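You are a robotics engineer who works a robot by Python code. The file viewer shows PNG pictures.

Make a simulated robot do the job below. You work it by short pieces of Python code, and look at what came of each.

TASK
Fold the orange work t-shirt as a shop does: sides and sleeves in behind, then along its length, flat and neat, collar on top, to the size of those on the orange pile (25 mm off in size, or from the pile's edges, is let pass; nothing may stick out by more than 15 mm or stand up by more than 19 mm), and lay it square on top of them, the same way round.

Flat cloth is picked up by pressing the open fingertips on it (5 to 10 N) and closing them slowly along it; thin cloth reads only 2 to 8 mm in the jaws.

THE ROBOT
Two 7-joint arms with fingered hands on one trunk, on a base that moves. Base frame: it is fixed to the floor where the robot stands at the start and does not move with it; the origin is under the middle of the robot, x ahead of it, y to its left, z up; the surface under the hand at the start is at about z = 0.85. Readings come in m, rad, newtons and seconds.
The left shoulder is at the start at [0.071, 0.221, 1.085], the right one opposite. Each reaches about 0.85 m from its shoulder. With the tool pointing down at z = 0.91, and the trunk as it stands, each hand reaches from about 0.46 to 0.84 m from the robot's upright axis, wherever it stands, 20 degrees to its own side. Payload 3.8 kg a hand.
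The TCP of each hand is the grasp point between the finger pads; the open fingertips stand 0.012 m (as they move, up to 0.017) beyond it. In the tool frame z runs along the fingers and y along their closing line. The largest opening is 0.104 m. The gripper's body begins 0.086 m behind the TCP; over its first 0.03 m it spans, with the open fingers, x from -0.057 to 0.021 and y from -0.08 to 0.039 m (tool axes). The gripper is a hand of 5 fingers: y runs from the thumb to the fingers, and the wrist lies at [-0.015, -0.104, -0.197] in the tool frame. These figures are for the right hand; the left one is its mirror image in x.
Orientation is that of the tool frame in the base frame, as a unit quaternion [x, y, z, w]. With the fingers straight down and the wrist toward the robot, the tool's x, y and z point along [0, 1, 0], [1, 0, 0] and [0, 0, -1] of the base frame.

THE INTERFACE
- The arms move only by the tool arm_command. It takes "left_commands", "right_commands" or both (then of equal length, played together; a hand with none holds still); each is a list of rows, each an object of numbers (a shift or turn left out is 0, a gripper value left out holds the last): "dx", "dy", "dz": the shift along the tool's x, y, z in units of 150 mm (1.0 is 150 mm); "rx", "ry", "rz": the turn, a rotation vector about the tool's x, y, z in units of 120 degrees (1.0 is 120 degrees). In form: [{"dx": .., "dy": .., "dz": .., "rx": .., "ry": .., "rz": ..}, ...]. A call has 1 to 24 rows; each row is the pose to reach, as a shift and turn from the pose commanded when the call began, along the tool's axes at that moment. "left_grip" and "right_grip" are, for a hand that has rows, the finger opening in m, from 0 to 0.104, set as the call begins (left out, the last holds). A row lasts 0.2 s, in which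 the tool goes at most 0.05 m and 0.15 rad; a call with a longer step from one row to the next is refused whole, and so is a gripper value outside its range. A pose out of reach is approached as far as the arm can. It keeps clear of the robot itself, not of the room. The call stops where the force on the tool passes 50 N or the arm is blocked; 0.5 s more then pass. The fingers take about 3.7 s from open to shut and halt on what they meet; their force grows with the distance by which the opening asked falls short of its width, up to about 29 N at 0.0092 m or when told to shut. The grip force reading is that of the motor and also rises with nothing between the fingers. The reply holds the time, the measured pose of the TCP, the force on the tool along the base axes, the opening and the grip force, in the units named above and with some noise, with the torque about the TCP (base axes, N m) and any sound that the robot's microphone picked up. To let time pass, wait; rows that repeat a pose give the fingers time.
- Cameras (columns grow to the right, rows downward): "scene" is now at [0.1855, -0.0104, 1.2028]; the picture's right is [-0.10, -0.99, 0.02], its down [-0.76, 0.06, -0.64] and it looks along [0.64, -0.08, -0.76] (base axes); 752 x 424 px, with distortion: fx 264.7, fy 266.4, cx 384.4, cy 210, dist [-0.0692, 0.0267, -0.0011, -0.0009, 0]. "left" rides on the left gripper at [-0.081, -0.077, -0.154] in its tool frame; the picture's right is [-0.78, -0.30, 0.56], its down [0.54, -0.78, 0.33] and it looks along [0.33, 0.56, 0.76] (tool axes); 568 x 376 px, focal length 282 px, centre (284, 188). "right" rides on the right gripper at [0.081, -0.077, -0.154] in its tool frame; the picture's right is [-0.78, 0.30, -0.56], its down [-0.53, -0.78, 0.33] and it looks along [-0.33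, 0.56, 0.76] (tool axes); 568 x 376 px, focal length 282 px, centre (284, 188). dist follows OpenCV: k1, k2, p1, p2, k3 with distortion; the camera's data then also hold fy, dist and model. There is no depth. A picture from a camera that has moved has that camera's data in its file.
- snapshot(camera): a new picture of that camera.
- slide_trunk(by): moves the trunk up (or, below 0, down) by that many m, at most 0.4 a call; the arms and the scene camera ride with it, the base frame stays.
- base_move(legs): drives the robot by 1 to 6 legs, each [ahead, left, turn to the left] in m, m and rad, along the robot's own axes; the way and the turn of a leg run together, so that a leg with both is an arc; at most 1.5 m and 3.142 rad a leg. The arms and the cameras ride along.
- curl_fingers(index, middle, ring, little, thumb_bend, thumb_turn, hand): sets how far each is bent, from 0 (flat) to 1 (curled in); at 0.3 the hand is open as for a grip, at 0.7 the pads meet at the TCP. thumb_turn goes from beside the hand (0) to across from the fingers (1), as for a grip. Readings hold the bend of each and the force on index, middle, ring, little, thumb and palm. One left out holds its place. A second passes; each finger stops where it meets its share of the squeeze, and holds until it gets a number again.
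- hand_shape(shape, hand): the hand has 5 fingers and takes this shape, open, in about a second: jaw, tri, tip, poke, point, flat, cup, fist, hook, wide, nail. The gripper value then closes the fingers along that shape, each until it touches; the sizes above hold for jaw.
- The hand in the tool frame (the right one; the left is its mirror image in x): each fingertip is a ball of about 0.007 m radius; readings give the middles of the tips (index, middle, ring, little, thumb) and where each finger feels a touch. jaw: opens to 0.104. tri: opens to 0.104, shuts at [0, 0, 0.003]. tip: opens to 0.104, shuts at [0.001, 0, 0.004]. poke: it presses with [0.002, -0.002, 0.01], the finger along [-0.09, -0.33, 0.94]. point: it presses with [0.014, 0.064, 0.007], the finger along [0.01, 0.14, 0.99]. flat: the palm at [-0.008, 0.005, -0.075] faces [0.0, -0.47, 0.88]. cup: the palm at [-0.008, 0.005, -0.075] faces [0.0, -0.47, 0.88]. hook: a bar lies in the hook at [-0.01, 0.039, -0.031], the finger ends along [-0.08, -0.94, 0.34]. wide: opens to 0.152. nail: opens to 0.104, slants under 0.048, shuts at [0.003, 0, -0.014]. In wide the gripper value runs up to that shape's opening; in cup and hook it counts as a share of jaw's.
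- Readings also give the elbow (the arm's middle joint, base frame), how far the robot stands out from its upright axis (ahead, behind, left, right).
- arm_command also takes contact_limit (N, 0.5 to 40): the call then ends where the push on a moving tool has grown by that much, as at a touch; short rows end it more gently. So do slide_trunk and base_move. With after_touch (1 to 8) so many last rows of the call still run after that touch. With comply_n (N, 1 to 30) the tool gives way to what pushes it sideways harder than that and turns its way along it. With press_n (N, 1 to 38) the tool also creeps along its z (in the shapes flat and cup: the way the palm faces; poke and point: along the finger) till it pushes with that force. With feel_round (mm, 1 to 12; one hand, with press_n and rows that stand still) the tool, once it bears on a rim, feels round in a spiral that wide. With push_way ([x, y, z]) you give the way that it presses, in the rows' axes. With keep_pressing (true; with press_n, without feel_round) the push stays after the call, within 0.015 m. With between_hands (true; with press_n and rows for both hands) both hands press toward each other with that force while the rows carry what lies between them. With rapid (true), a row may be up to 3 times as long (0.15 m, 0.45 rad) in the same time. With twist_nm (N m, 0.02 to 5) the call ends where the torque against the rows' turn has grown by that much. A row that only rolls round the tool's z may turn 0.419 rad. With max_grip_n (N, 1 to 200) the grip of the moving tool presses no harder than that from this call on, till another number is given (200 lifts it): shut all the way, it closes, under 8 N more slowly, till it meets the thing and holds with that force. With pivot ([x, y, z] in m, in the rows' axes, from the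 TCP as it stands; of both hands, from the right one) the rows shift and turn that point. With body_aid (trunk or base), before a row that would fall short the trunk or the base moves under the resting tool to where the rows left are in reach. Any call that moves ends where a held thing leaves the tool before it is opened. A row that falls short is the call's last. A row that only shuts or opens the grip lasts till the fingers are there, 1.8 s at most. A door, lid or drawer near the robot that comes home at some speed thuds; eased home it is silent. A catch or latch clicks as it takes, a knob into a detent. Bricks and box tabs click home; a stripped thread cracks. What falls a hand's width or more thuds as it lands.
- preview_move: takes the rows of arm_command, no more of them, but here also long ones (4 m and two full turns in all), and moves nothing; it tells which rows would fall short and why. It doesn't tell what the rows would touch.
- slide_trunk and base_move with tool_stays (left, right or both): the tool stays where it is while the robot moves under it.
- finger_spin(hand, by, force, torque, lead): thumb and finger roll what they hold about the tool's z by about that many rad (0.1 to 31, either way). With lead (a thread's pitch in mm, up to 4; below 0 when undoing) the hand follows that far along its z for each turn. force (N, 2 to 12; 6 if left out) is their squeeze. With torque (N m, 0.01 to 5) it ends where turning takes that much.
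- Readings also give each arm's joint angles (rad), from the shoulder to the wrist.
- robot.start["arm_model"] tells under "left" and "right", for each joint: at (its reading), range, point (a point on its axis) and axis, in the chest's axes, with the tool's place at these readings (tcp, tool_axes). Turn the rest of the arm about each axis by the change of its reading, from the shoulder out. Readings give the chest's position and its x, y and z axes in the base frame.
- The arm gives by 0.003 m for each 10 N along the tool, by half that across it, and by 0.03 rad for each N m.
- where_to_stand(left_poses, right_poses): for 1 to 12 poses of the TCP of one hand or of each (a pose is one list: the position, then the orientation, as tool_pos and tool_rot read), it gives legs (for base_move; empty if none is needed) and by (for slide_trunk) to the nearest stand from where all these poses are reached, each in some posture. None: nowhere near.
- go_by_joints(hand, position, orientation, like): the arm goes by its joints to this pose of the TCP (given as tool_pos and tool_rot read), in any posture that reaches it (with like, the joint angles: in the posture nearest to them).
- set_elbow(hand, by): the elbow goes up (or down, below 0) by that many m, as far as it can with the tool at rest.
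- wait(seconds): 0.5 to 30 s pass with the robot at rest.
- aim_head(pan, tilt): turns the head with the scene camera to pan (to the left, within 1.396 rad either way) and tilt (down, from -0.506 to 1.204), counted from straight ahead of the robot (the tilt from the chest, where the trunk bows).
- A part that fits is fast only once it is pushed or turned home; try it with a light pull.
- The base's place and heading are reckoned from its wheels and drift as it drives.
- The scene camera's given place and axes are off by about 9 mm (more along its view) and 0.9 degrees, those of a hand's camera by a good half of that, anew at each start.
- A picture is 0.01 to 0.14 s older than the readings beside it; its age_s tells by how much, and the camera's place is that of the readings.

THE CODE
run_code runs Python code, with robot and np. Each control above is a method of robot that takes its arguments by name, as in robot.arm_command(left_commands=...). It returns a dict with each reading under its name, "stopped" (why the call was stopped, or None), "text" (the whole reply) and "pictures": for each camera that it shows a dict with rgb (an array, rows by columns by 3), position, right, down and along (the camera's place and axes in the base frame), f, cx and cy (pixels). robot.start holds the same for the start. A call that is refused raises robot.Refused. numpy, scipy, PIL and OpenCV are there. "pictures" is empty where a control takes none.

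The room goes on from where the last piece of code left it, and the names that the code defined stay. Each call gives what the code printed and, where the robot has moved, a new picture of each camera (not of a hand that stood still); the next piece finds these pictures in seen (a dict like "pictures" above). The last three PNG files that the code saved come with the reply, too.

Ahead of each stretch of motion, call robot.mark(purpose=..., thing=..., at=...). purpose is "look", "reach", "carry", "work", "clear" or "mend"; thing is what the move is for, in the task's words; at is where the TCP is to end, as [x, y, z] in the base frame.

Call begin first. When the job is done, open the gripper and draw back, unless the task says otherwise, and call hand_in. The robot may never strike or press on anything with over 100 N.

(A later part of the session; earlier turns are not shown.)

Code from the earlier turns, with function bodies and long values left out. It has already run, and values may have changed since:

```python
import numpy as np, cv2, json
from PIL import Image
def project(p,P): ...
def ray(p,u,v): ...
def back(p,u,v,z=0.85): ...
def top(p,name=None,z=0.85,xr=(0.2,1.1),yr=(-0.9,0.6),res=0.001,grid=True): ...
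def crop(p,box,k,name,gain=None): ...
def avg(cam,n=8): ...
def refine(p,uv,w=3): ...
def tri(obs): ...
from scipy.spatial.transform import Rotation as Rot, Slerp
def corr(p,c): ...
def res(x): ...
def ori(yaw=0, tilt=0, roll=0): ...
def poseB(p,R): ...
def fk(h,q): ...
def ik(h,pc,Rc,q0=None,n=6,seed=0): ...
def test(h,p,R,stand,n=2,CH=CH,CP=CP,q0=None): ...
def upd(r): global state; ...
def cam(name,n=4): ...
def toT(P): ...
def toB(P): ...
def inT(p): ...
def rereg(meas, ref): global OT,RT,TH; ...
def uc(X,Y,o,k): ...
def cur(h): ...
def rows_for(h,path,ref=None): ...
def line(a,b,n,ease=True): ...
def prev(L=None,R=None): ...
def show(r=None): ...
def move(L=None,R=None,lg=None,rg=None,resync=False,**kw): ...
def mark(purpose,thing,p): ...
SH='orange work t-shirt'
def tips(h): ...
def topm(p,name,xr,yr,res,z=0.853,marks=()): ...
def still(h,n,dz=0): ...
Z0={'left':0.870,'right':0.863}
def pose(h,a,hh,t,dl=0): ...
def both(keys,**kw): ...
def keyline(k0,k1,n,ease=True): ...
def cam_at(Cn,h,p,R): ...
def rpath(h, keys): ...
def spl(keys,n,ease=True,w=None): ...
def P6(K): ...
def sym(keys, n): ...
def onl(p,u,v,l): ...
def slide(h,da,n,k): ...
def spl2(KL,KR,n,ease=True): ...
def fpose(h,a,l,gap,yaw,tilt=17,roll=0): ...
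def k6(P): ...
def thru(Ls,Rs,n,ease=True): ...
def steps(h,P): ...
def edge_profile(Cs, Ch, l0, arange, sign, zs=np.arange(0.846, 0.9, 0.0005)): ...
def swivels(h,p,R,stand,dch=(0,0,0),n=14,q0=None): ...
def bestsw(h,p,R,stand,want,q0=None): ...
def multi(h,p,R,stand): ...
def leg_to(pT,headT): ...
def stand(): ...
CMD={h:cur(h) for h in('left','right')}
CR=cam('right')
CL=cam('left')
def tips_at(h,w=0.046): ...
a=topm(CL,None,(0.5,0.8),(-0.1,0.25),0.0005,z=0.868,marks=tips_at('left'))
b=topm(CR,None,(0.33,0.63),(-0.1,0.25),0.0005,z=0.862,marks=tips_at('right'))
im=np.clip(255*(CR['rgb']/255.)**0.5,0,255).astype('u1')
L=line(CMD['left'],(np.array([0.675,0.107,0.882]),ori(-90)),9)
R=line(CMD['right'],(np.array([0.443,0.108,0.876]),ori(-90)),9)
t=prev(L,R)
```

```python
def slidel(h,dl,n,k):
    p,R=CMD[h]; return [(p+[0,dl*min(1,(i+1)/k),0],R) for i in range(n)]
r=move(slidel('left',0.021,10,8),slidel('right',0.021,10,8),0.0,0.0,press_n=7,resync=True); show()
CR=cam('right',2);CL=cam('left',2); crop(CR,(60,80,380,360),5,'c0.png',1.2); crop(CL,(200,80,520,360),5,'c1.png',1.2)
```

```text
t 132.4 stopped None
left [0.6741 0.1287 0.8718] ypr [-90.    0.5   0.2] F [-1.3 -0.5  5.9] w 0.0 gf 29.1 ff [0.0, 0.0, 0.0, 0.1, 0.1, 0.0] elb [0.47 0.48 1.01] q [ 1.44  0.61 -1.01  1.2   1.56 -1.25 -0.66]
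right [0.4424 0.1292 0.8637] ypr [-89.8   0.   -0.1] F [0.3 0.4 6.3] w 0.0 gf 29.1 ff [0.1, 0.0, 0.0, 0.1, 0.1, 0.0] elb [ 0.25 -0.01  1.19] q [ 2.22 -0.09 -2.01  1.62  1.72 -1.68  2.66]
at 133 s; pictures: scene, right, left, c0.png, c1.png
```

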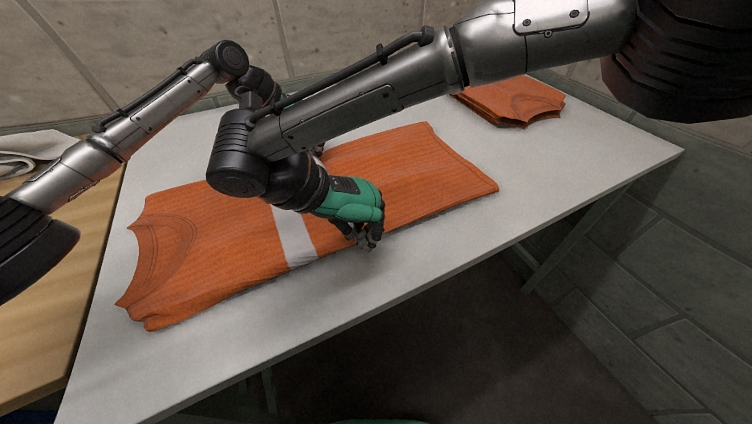

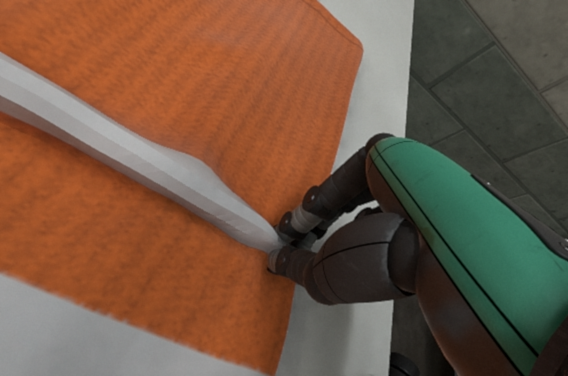

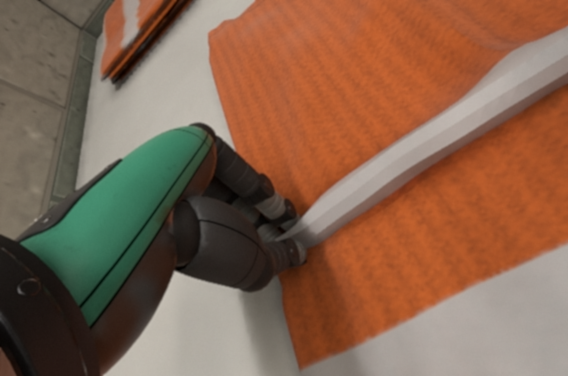

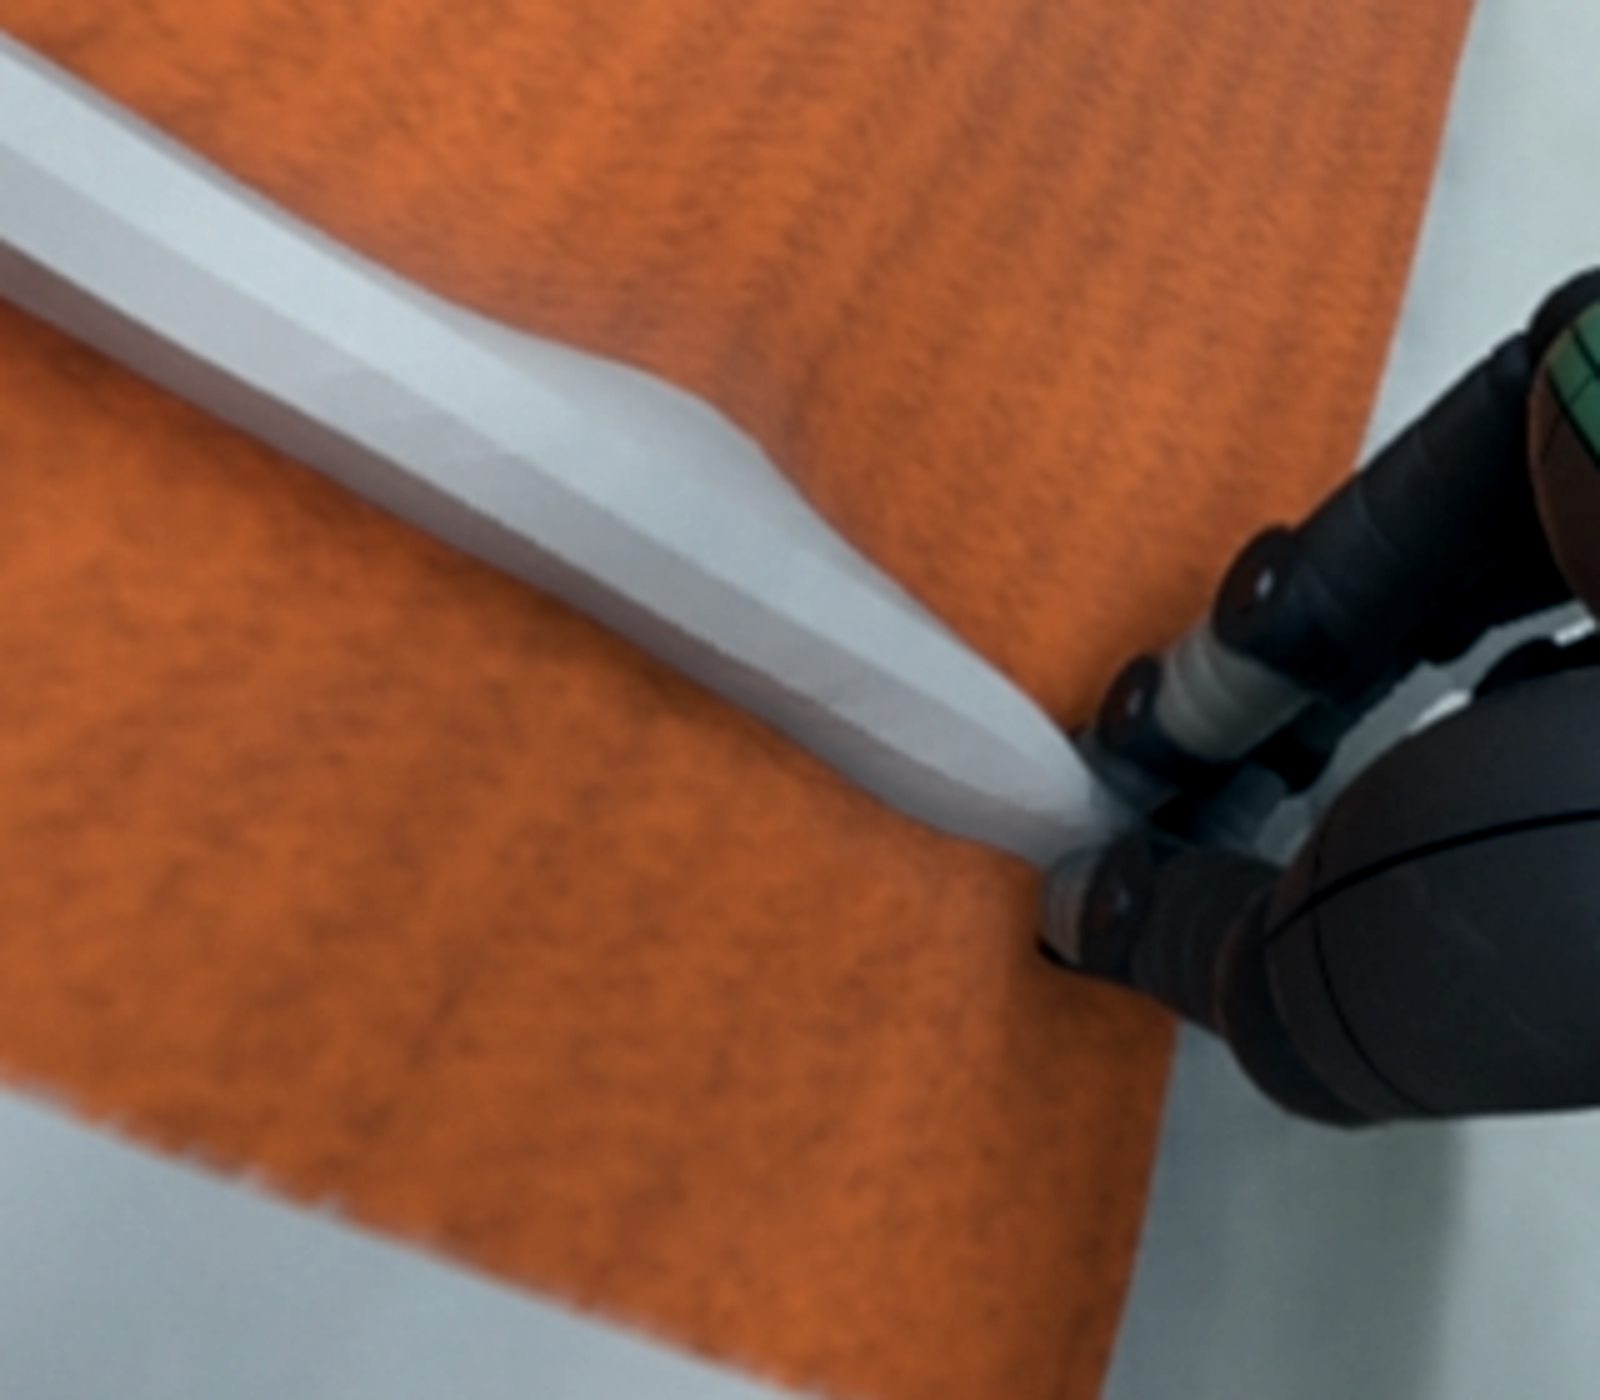

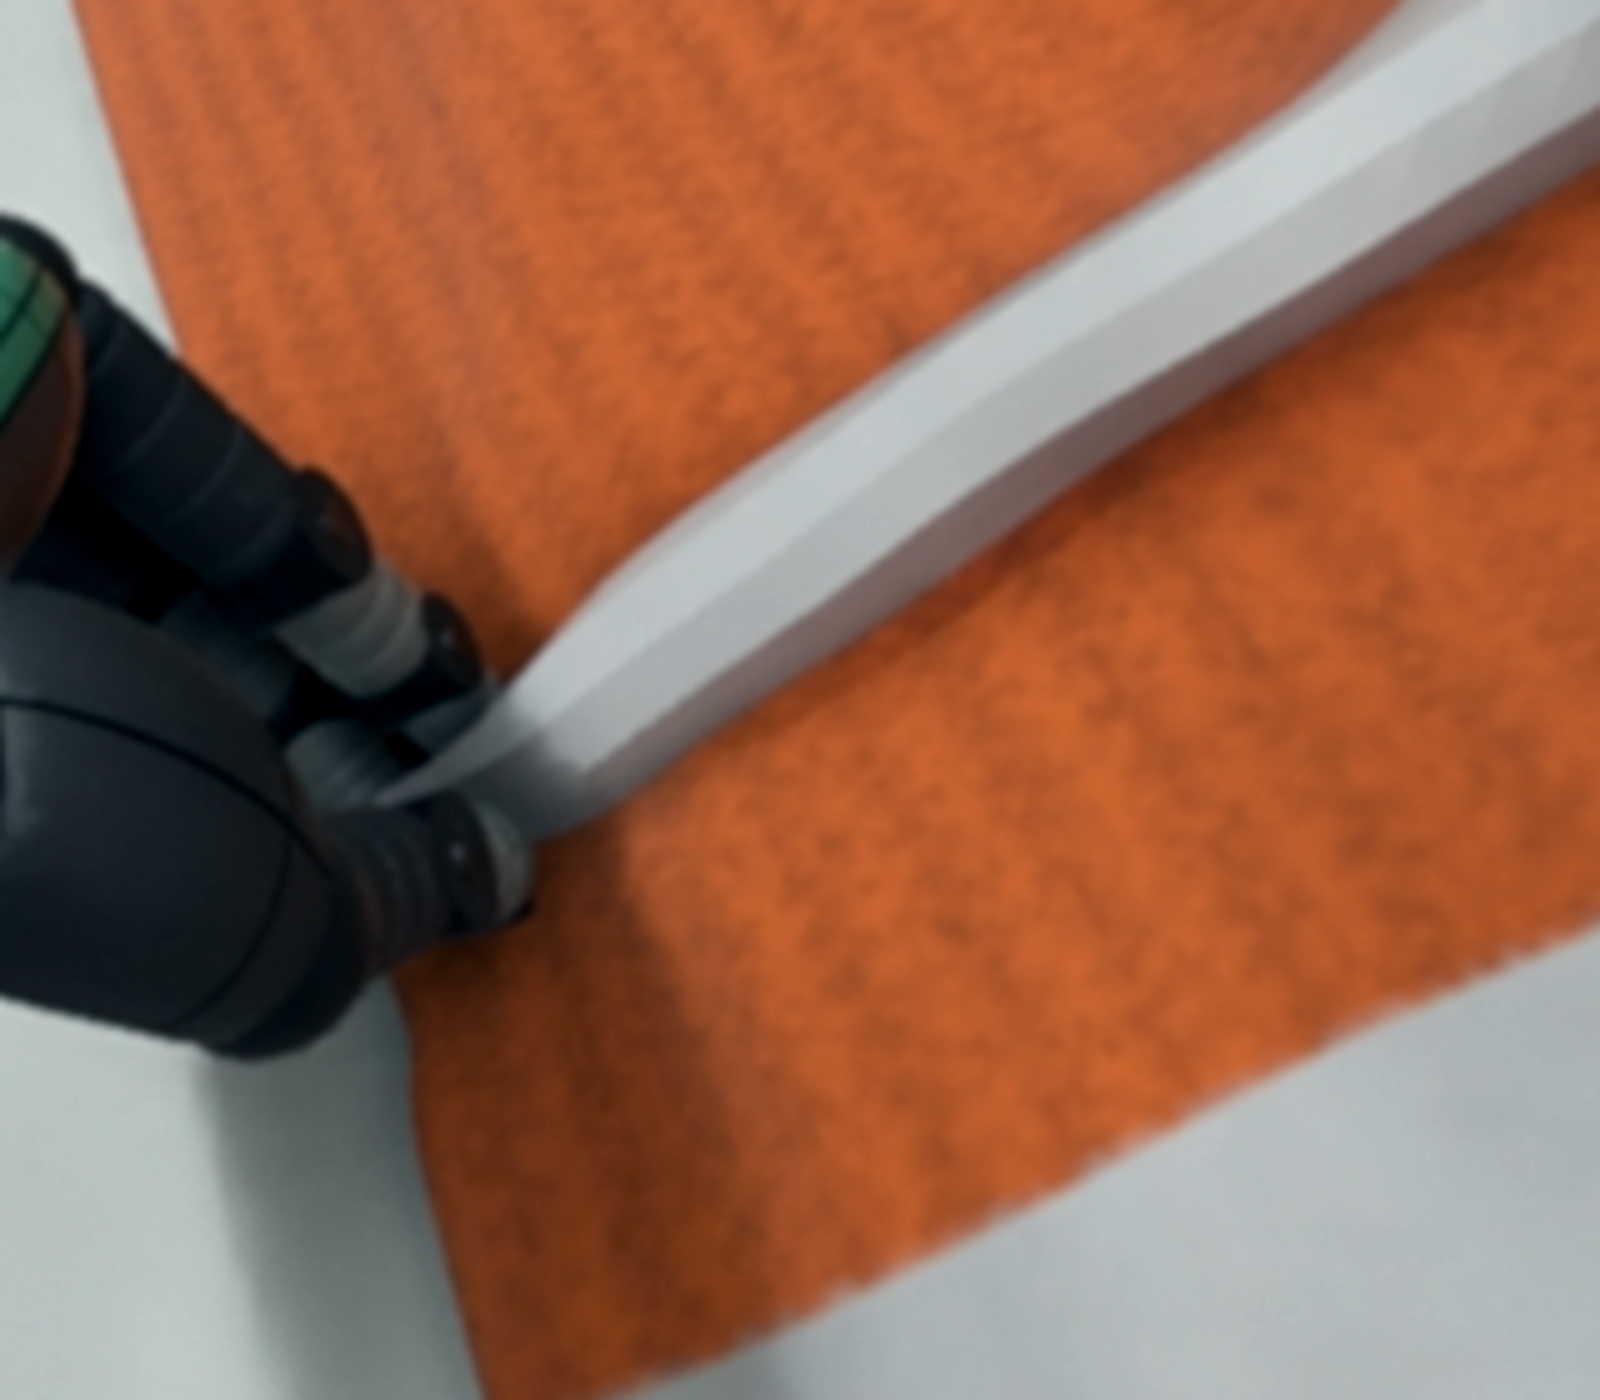

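```python
DH=0.1168
def pair(a,l,h,yaw,tilt,yl=0,yr=0,dh=None):
    dh=dh or DH; u=np.array([-np.sin(np.radians(yaw)),np.cos(np.radians(yaw)),0]); c=np.array([a,l,0.])
    return (c+u*dh+[0,0,Z0['left']+h],ori(yaw+yl,tilt)),(c-u*dh+[0,0,Z0['right']+h],ori(yaw+yr,tilt))
def pairs(keys,n,ease=True):
    K=np.array(keys,float); X=spl(K,n,ease,np.r_[1,1,1,[.002]*(K.shape[1]-3)]); Q=[pair(*k) for k in X]; return [q[0] for q in Q],[q[1] for q in Q]
K1=[(0.558,0.129,0.001,-90,0),(0.558,0.137,0.035,-90,0),(0.558,0.145,0.09,-88,1)]
K2=[(0.558,0.145,0.09,-88,1),(0.556,0.125,0.19,-76,8),(0.552,0.07,0.30,-56,20),(0.545,0.0,0.395,-36,30)]
L1_,R1_=pairs(K1,6); L2_,R2_=pairs(K2,18)
print(steps('left',L1_+L2_),steps('right',R1_+R2_)); t=prev(L1_+L2_,R1_+R2_); print(t)
```

```text
(np.float64(0.022), 0.082) (np.float64(0.028), 0.082)
every row is in reach
left fingertips at the last pose, as now bent (base frame): [[0.608, -0.141, 1.258], [0.624, -0.129, 1.258], [0.633, -0.117, 1.26], [0.642, -0.106, 1.272], [0.605, -0.123, 1.25]]
right fingertips at the last pose, as now bent (base frame): [[0.422, -0.26, 1.253], [0.408, -0.27, 1.254], [0.39, -0.273, 1.254], [0.374, -0.277, 1.266], [0.411, -0.252, 1.247]]
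at 133 s; pictures: scene
```

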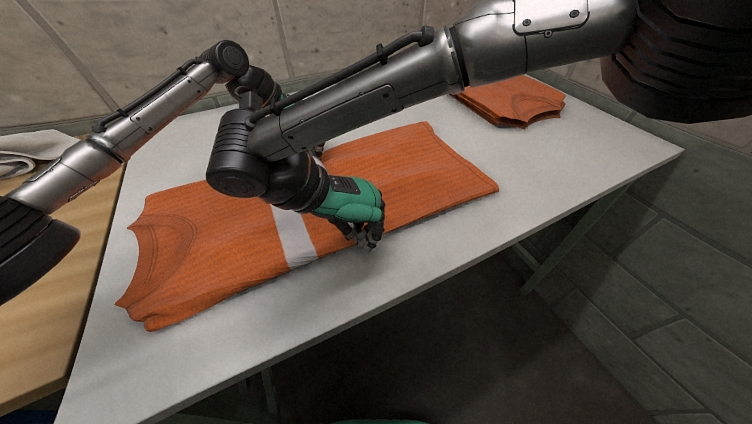

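```python
mark('work',SH,R1_[-1][0]); r=move(L1_,R1_); show()
K2=[(0.558,0.145,0.09,-88,1),(0.556,0.13,0.2,-84,5),(0.553,0.095,0.30,-72,14),(0.55,0.05,0.365,-56,22),(0.545,0.0,0.40,-36,30)]
L2_,R2_=pairs(K2,20); print(steps('left',L2_),steps('right',R2_)); print(prev(L2_,R2_))
C=cam('scene',2); crop(C,(100,60,560,350),4,'c0.png',1.1)
```

```text
t 135.2 stopped None
left [0.6764 0.1482 0.9558] ypr [-88.    0.6  -0.4] F [-0.4 -0.1 -0.4] w 0.0 gf 29.0 ff [0.0, 0.0, 0.0, 0.1, 0.1, 0.0] elb [0.48 0.49 1.05] q [ 1.56  0.65 -0.96  1.23  1.59 -1.39 -0.58]
right [0.4421 0.1407 0.95  ] ypr [-88.1   0.9   0. ] F [0.  0.4 0.1] w 0.0 gf 28.7 ff [0.0, 0.0, 0.1, 0.0, 0.0, 0.1] elb [ 0.25 -0.03  1.19] q [ 2.19 -0.03 -1.75  1.6   1.65 -1.96  2.6 ]
(np.float64(0.022), 0.086) (np.float64(0.027), 0.086)
every row is in reach
left fingertips at the last pose, as now bent (base frame): [[0.604, -0.137, 1.267], [0.622, -0.125, 1.267], [0.631, -0.113, 1.27], [0.64, -0.102, 1.281], [0.603, -0.12, 1.26]]
right fingertips at the last pose, as now bent (base frame): [[0.422, -0.26, 1.258], [0.409, -0.27, 1.259], [0.39, -0.273, 1.259], [0.374, -0.277, 1.271], [0.411, -0.252, 1.252]]
at 135 s; pictures: scene, right, left, c0.png
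```

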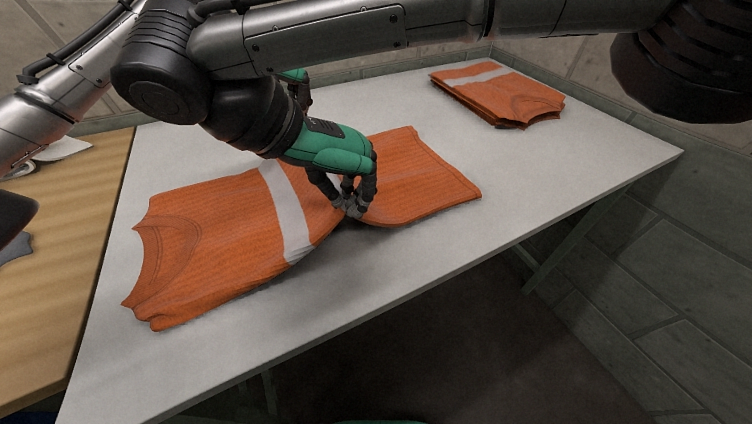

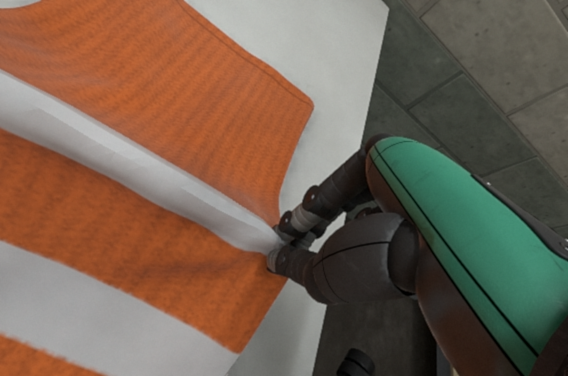

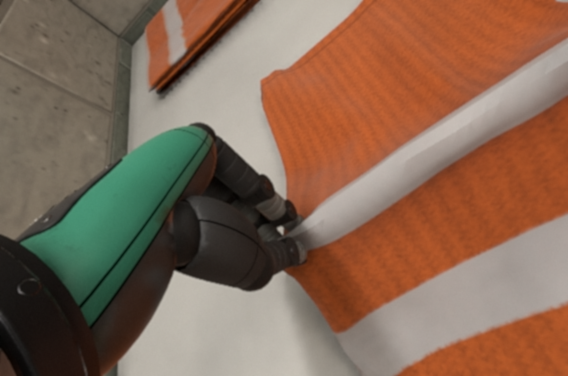

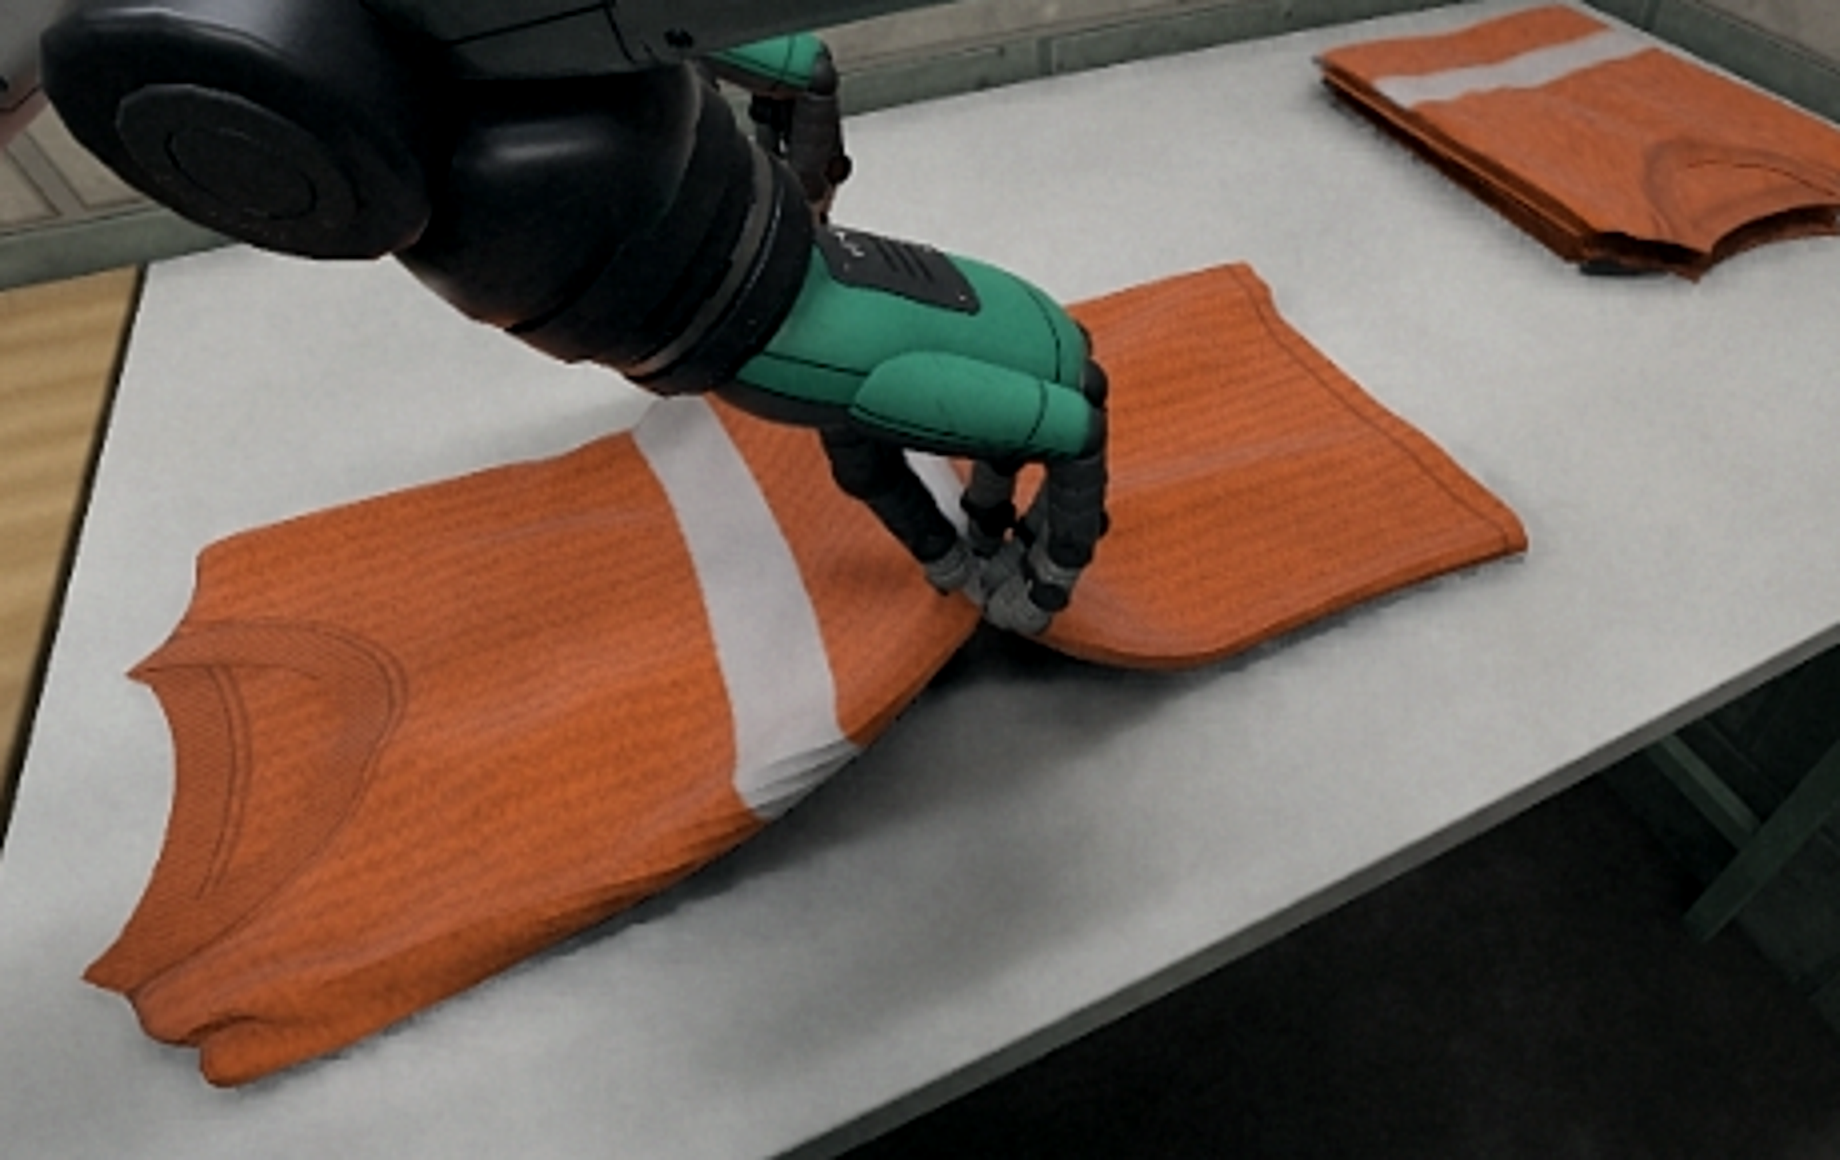

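```python
mark('work',SH,R2_[-1][0]); r=move(L2_,R2_); show()
C=cam('scene',2); crop(C,(200,0,600,260),4,'c0.png',1.1)
```

```text
t 140.3 stopped None
left [0.6128 0.0942 1.2692] ypr [-36.4  30.    0.2] F [-0.3 -0.8 -1. ] w 0.0 gf 28.9 ff [0.1, 0.1, 0.1, 0.1, 0.0, 0.1] elb [0.47 0.47 1.17] q [ 2.08  0.57 -1.01  1.6   0.98 -1.47  0.74]
right [ 0.4775 -0.0962  1.2595] ypr [-36.1  30.1   0. ] F [-0.3  1.  -0.1] w 0.0 gf 28.6 ff [0.1, 0.1, 0.0, 0.0, 0.0, 0.0] elb [ 0.06 -0.17  1.26] q [ 2.64  0.72 -1.69  1.76  1.2  -1.44  1.17]
at 141 s; pictures: scene, right, left, c0.png
```

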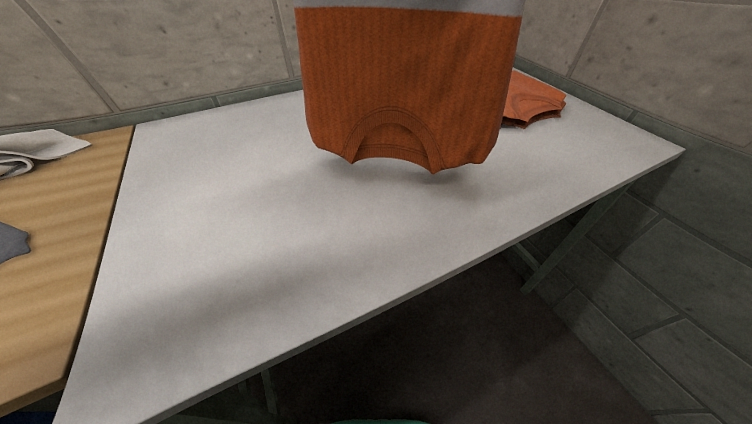

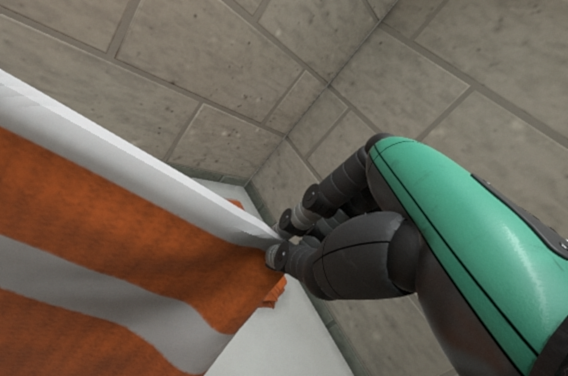

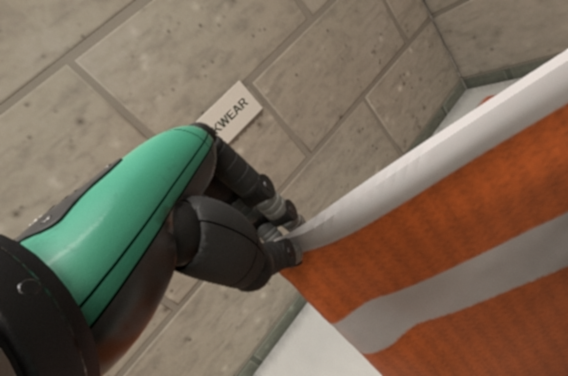

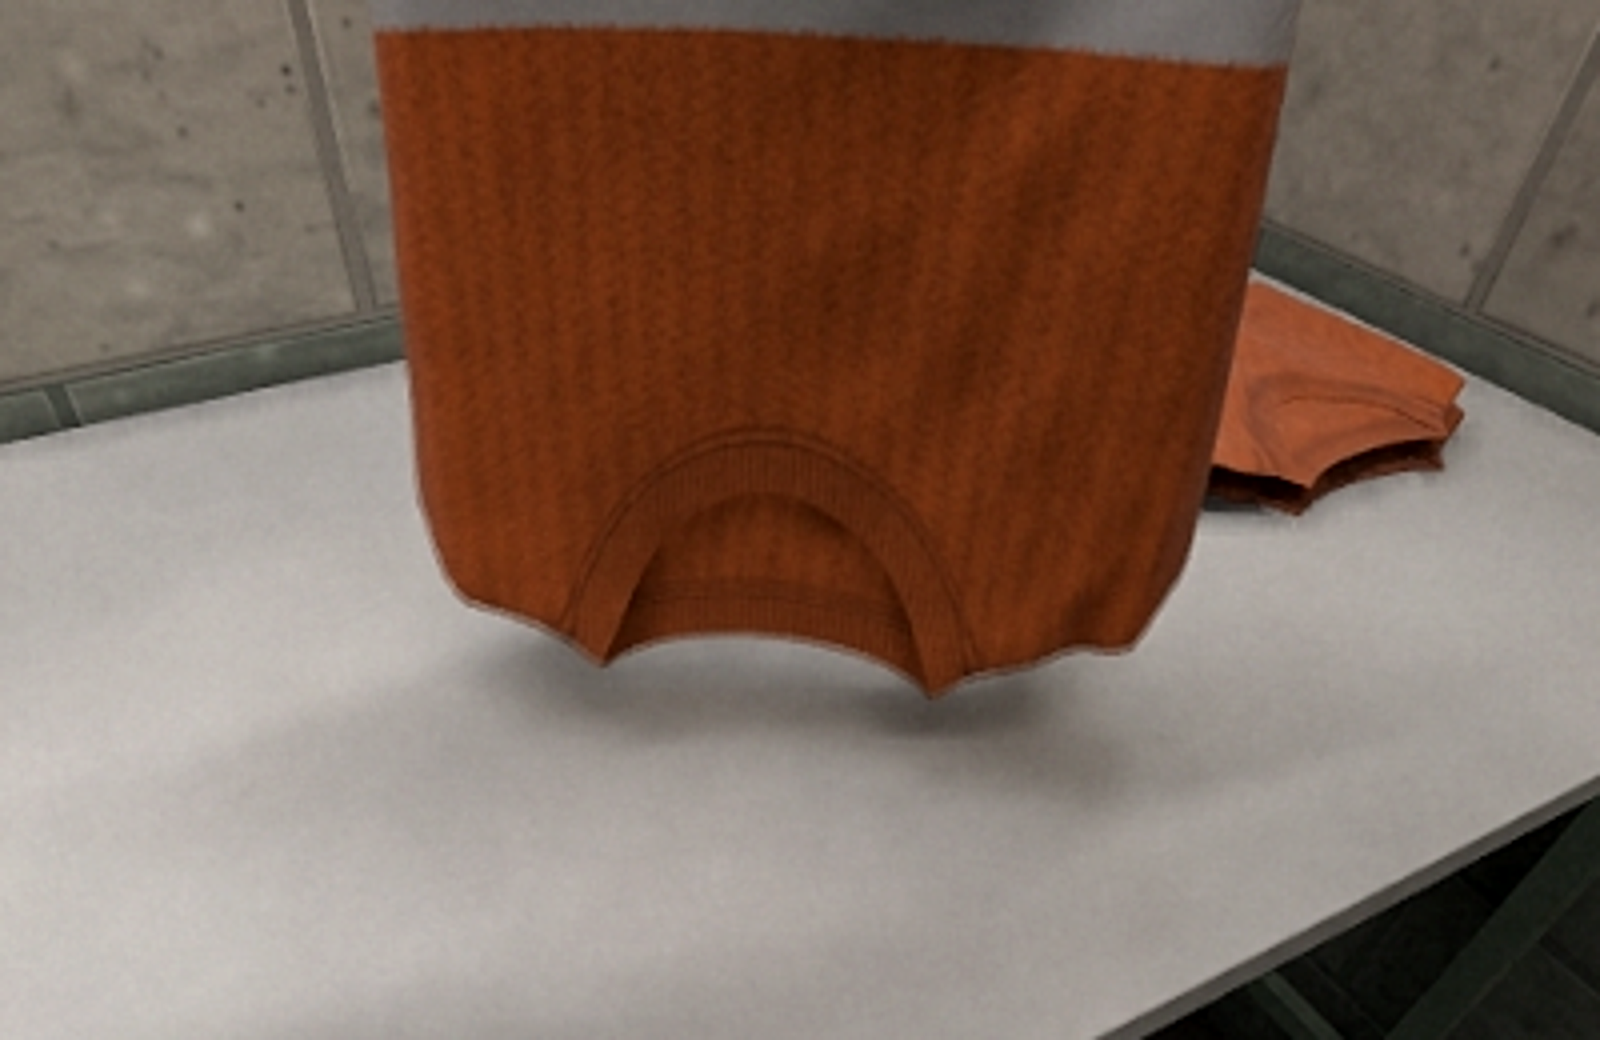

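```python
C_hang=C
pl,pr=cur('left')[0],cur('right')[0]; cen=(pl+pr)/2; u=(pl-pr); u[2]=0; u/=np.linalg.norm(u); fw=np.array([u[1],-u[0],0])
for zz in(0.90,0.91,0.92):
    T=[back(C,*uc(*p,(200,0),4),z=zz) for p in[(604,664),(932,698)]]; print(zz,np.linalg.norm(T[0]-T[1]).round(3),[(round((t-cen)@fw,3),round((t-cen)@u,3)) for t in T])
mark('look','table edge and own trunk',cur('right')[0])
upd(robot.aim_head(pan=0.0,tilt=1.2)); Cd=cam('scene')
im=np.clip(255*(Cd['rgb']/255.)**0.6,0,255).astype('u1'); Image.fromarray(im).resize((1504,848),Image.BICUBIC).save('c0.png'); print(Cd['position'],C['position'],stand())
```

```text
0.9 0.149 [(np.float64(-0.035), np.float64(0.077)), (np.float64(-0.034), np.float64(-0.072))]
0.91 0.145 [(np.float64(-0.047), np.float64(0.073)), (np.float64(-0.046), np.float64(-0.071))]
0.92 0.14 [(np.float64(-0.059), np.float64(0.07)), (np.float64(-0.058), np.float64(-0.07))]
[0.15300903 0.22422214 1.16941048] [0.1934977  0.20369235 1.20643408] (0.026062509430285593, 0.2898568392259016, -26.576747606608166)
at 143 s; pictures: scene, c0.png
```

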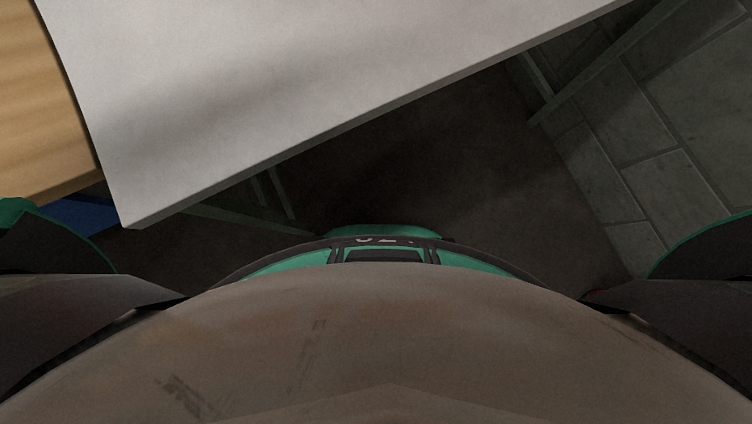

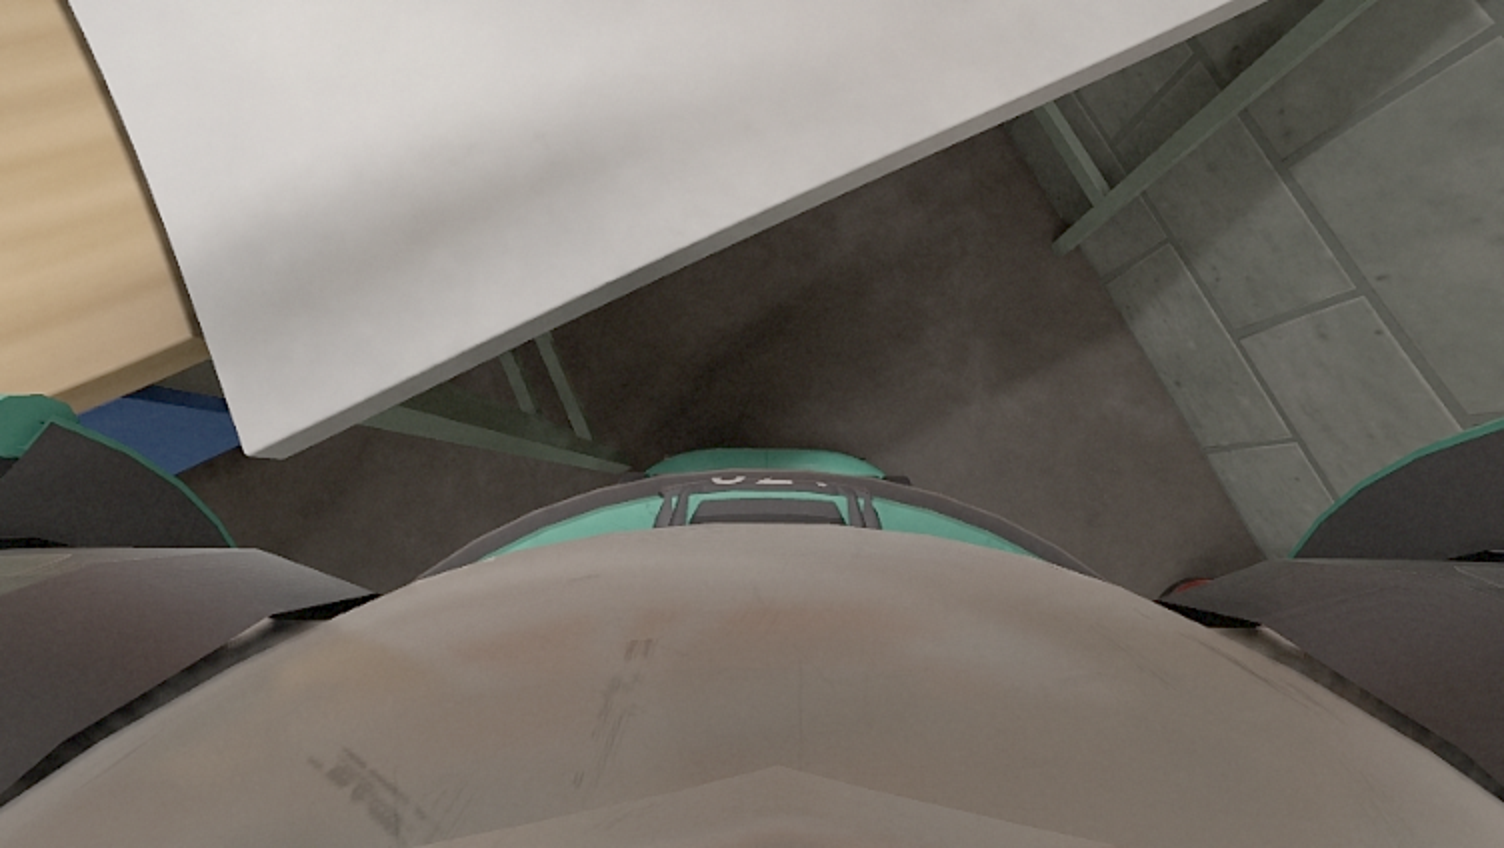

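```python
def rel(P):
    a,l,hd=stand(); return Rot.from_euler('z',-hd,degrees=True).apply(np.array(P)-[a,l,0])
for z in(1.05,0.95,0.85,0.8,0.6,0.4,0.25): print(z,'green(down view)',rel(back(Cd,385,224,z=z)).round(3),'green(old view)',rel(back(C_hang,378,419,z=z)).round(3),'chest',rel(back(Cd,385,235,z=z)).round(3), 'side',rel(back(Cd,443,238,z=z)).round(3))
for uv in[(555,140),(605,228),(632,280)]: print('wall foot',back(Cd,*uv,z=0).round(3))
print('legs',back(Cd,315,235,z=0).round(3),back(Cd,528,125,z=0).round(3))
```

```text
1.05 green(down view) [ 0.155 -0.004  1.05 ] green(old view) [ 1.96e-01 -1.00e-03  1.05e+00] chest [ 0.15  -0.004  1.05 ] side [ 0.149 -0.03   1.05 ]
0.95 green(down view) [ 0.165 -0.005  0.95 ] green(old view) [ 0.201 -0.001  0.95 ] chest [ 0.155 -0.005  0.95 ] side [ 0.153 -0.053  0.95 ]
0.85 green(down view) [ 0.174 -0.006  0.85 ] green(old view) [ 0.206 -0.     0.85 ] chest [ 0.161 -0.006  0.85 ] side [ 0.158 -0.077  0.85 ]
0.8 green(down view) [ 0.179 -0.007  0.8  ] green(old view) [0.208 0.    0.8  ] chest [ 0.164 -0.007  0.8  ] side [ 0.16  -0.088  0.8  ]
0.6 green(down view) [ 0.199 -0.01   0.6  ] green(old view) [0.218 0.001 0.6  ] chest [ 0.176 -0.01   0.6  ] side [ 0.17  -0.135  0.6  ]
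0.4 green(down view) [ 0.219 -0.012  0.4  ] green(old view) [0.228 0.002 0.4  ] chest [ 0.187 -0.013  0.4  ] side [ 0.179 -0.182  0.4  ]
0.25 green(down view) [ 0.234 -0.014  0.25 ] green(old view) [0.235 0.003 0.25 ] chest [ 0.196 -0.015  0.25 ] side [ 0.186 -0.217  0.25 ]
wall foot [ 0.247 -0.759  0.   ]
wall foot [-0.222 -0.75   0.   ]
wall foot [-0.478 -0.736  0.   ]
legs [0.342 0.457 0.   ] [ 0.37  -0.676  0.   ]
at 143 s; pictures: none, as the robot has not moved
```

```python
def front(p,name,off,res=0.0006):
    pl,pr=cur('left')[0],cur('right')[0]; cen=(pl+pr)/2; u=(pl-pr); u[2]=0; u/=np.linalg.norm(u); fw=np.array([u[1],-u[0],0])
    zs=np.arange(1.3,0.82,-res); us=np.arange(0.25,-0.25,-res); Z,U=np.meshgrid(zs,us,indexing='ij')
    P=cen*[1,1,0]+fw*off+U[...,None]*u+Z[...,None]*np.array([0,0,1.]); uv,zz=project(p,P)
    im=cv2.remap(p['rgb'],uv[...,0].astype('f4'),uv[...,1].astype('f4'),cv2.INTER_CUBIC).copy()
    for z in np.arange(0.85,1.3,0.05): rr=int((1.3-z)/res); cv2.line(im,(0,rr),(60,rr),(0,255,255),1); cv2.putText(im,f'{z:.2f}',(2,rr-2),0,0.5,(0,255,255),1)
    for x in(-.14,0,.14): cc=int((0.25-x)/res); cv2.line(im,(cc,0),(cc,im.shape[0]),(0,255,255),1)
    Image.fromarray(im).save(name)
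front(C_hang,'c0.png',-0.028)
def as_if(P,stx):
    # pose given for a robot at stand stx -> same pose relative to the robot at its present stand
    a,l,hd=stand(); M=Rot.from_euler('z',hd-stx[2],degrees=True)
    return [(M.apply(p-[stx[0],stx[1],0])+[a,l,0],M*R) for p,R in P]
SF=(0.115,-0.22,-10)
KD=[(0.57,-0.475,0.425,1.5,40,-12,-10),(0.585,-0.475,0.34,1.5,38,-12,-10),(0.70,-0.474,0.245,1.5,32,-12,-10),(0.82,-0.472,0.135,1.5,25,-12,-10),(0.908,-0.47,0.05,1.5,20,-12,-10)]
Q=[pair(*k) for k in KD]
for q in Q: print(bestsw('right',q[1][0],q[1][1],SF,[0,.0,-1]),'|',bestsw('left',q[0][0],q[0][1],SF,[0,1,0]))
print(prev(as_if([q[0] for q in Q],SF),as_if([q[1] for q in Q],SF)))
```

```text
r a0.57 err 0.000 d 0.382 elbow [ 0.39 -0.62  1.05] q [ 1.53  0.44  0.05  2.02  0.5  -1.96  0.16] | l a0.57 err 0.000 d 0.439 elbow [0.36 0.02 1.34] q [ 2.92  0.29 -1.7   1.77  1.33 -1.42  1.51]
r a0.59 err 0.000 d 0.340 elbow [ 0.38 -0.58  0.96] q [ 1.23  0.32  0.16  2.18  0.4  -1.91  0.06] | l a0.58 err 0.000 d 0.398 elbow [0.42 0.02 1.31] q [ 2.67  0.32 -1.64  1.95  1.12 -1.53  1.64]
r a0.70 err 0.000 d 0.405 elbow [ 0.38 -0.54  0.92] q [ 1.08  0.18  0.09  1.92  0.22 -1.59 -0.03] | l a0.70 err 0.000 d 0.433 elbow [0.49 0.02 1.22] q [ 2.28  0.37 -1.66  1.8   0.84 -1.41  1.52]
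r a0.82 err 0.000 d 0.513 elbow [ 0.38 -0.56  0.94] q [ 1.14  0.25 -0.15  1.4   0.26 -1.21  0.08] | l a0.82 err 0.000 d 0.515 elbow [ 0.52 -0.    1.11] q [ 1.88  0.3  -1.54  1.39  0.65 -1.19  1.26]
r a0.91 err 0.000 d 0.609 elbow [ 0.43 -0.51  1.01] q [ 1.42  0.04  0.    0.61  0.08 -0.83 -0.08] | l a0.90 err 0.000 d 0.597 elbow [ 0.51 -0.07  1.07] q [ 1.72  0.06 -1.48  0.77  0.69 -0.88  0.98]
every row is in reach
left fingertips at the last pose, as now bent (base frame): [[0.672, -0.331, 0.917], [0.688, -0.317, 0.916], [0.695, -0.304, 0.919], [0.704, -0.293, 0.932], [0.67, -0.312, 0.912]]
right fingertips at the last pose, as now bent (base frame): [[0.547, -0.513, 0.91], [0.529, -0.523, 0.91], [0.517, -0.53, 0.912], [0.503, -0.539, 0.924], [0.533, -0.504, 0.906]]
at 143 s; pictures: scene, c0.png
```

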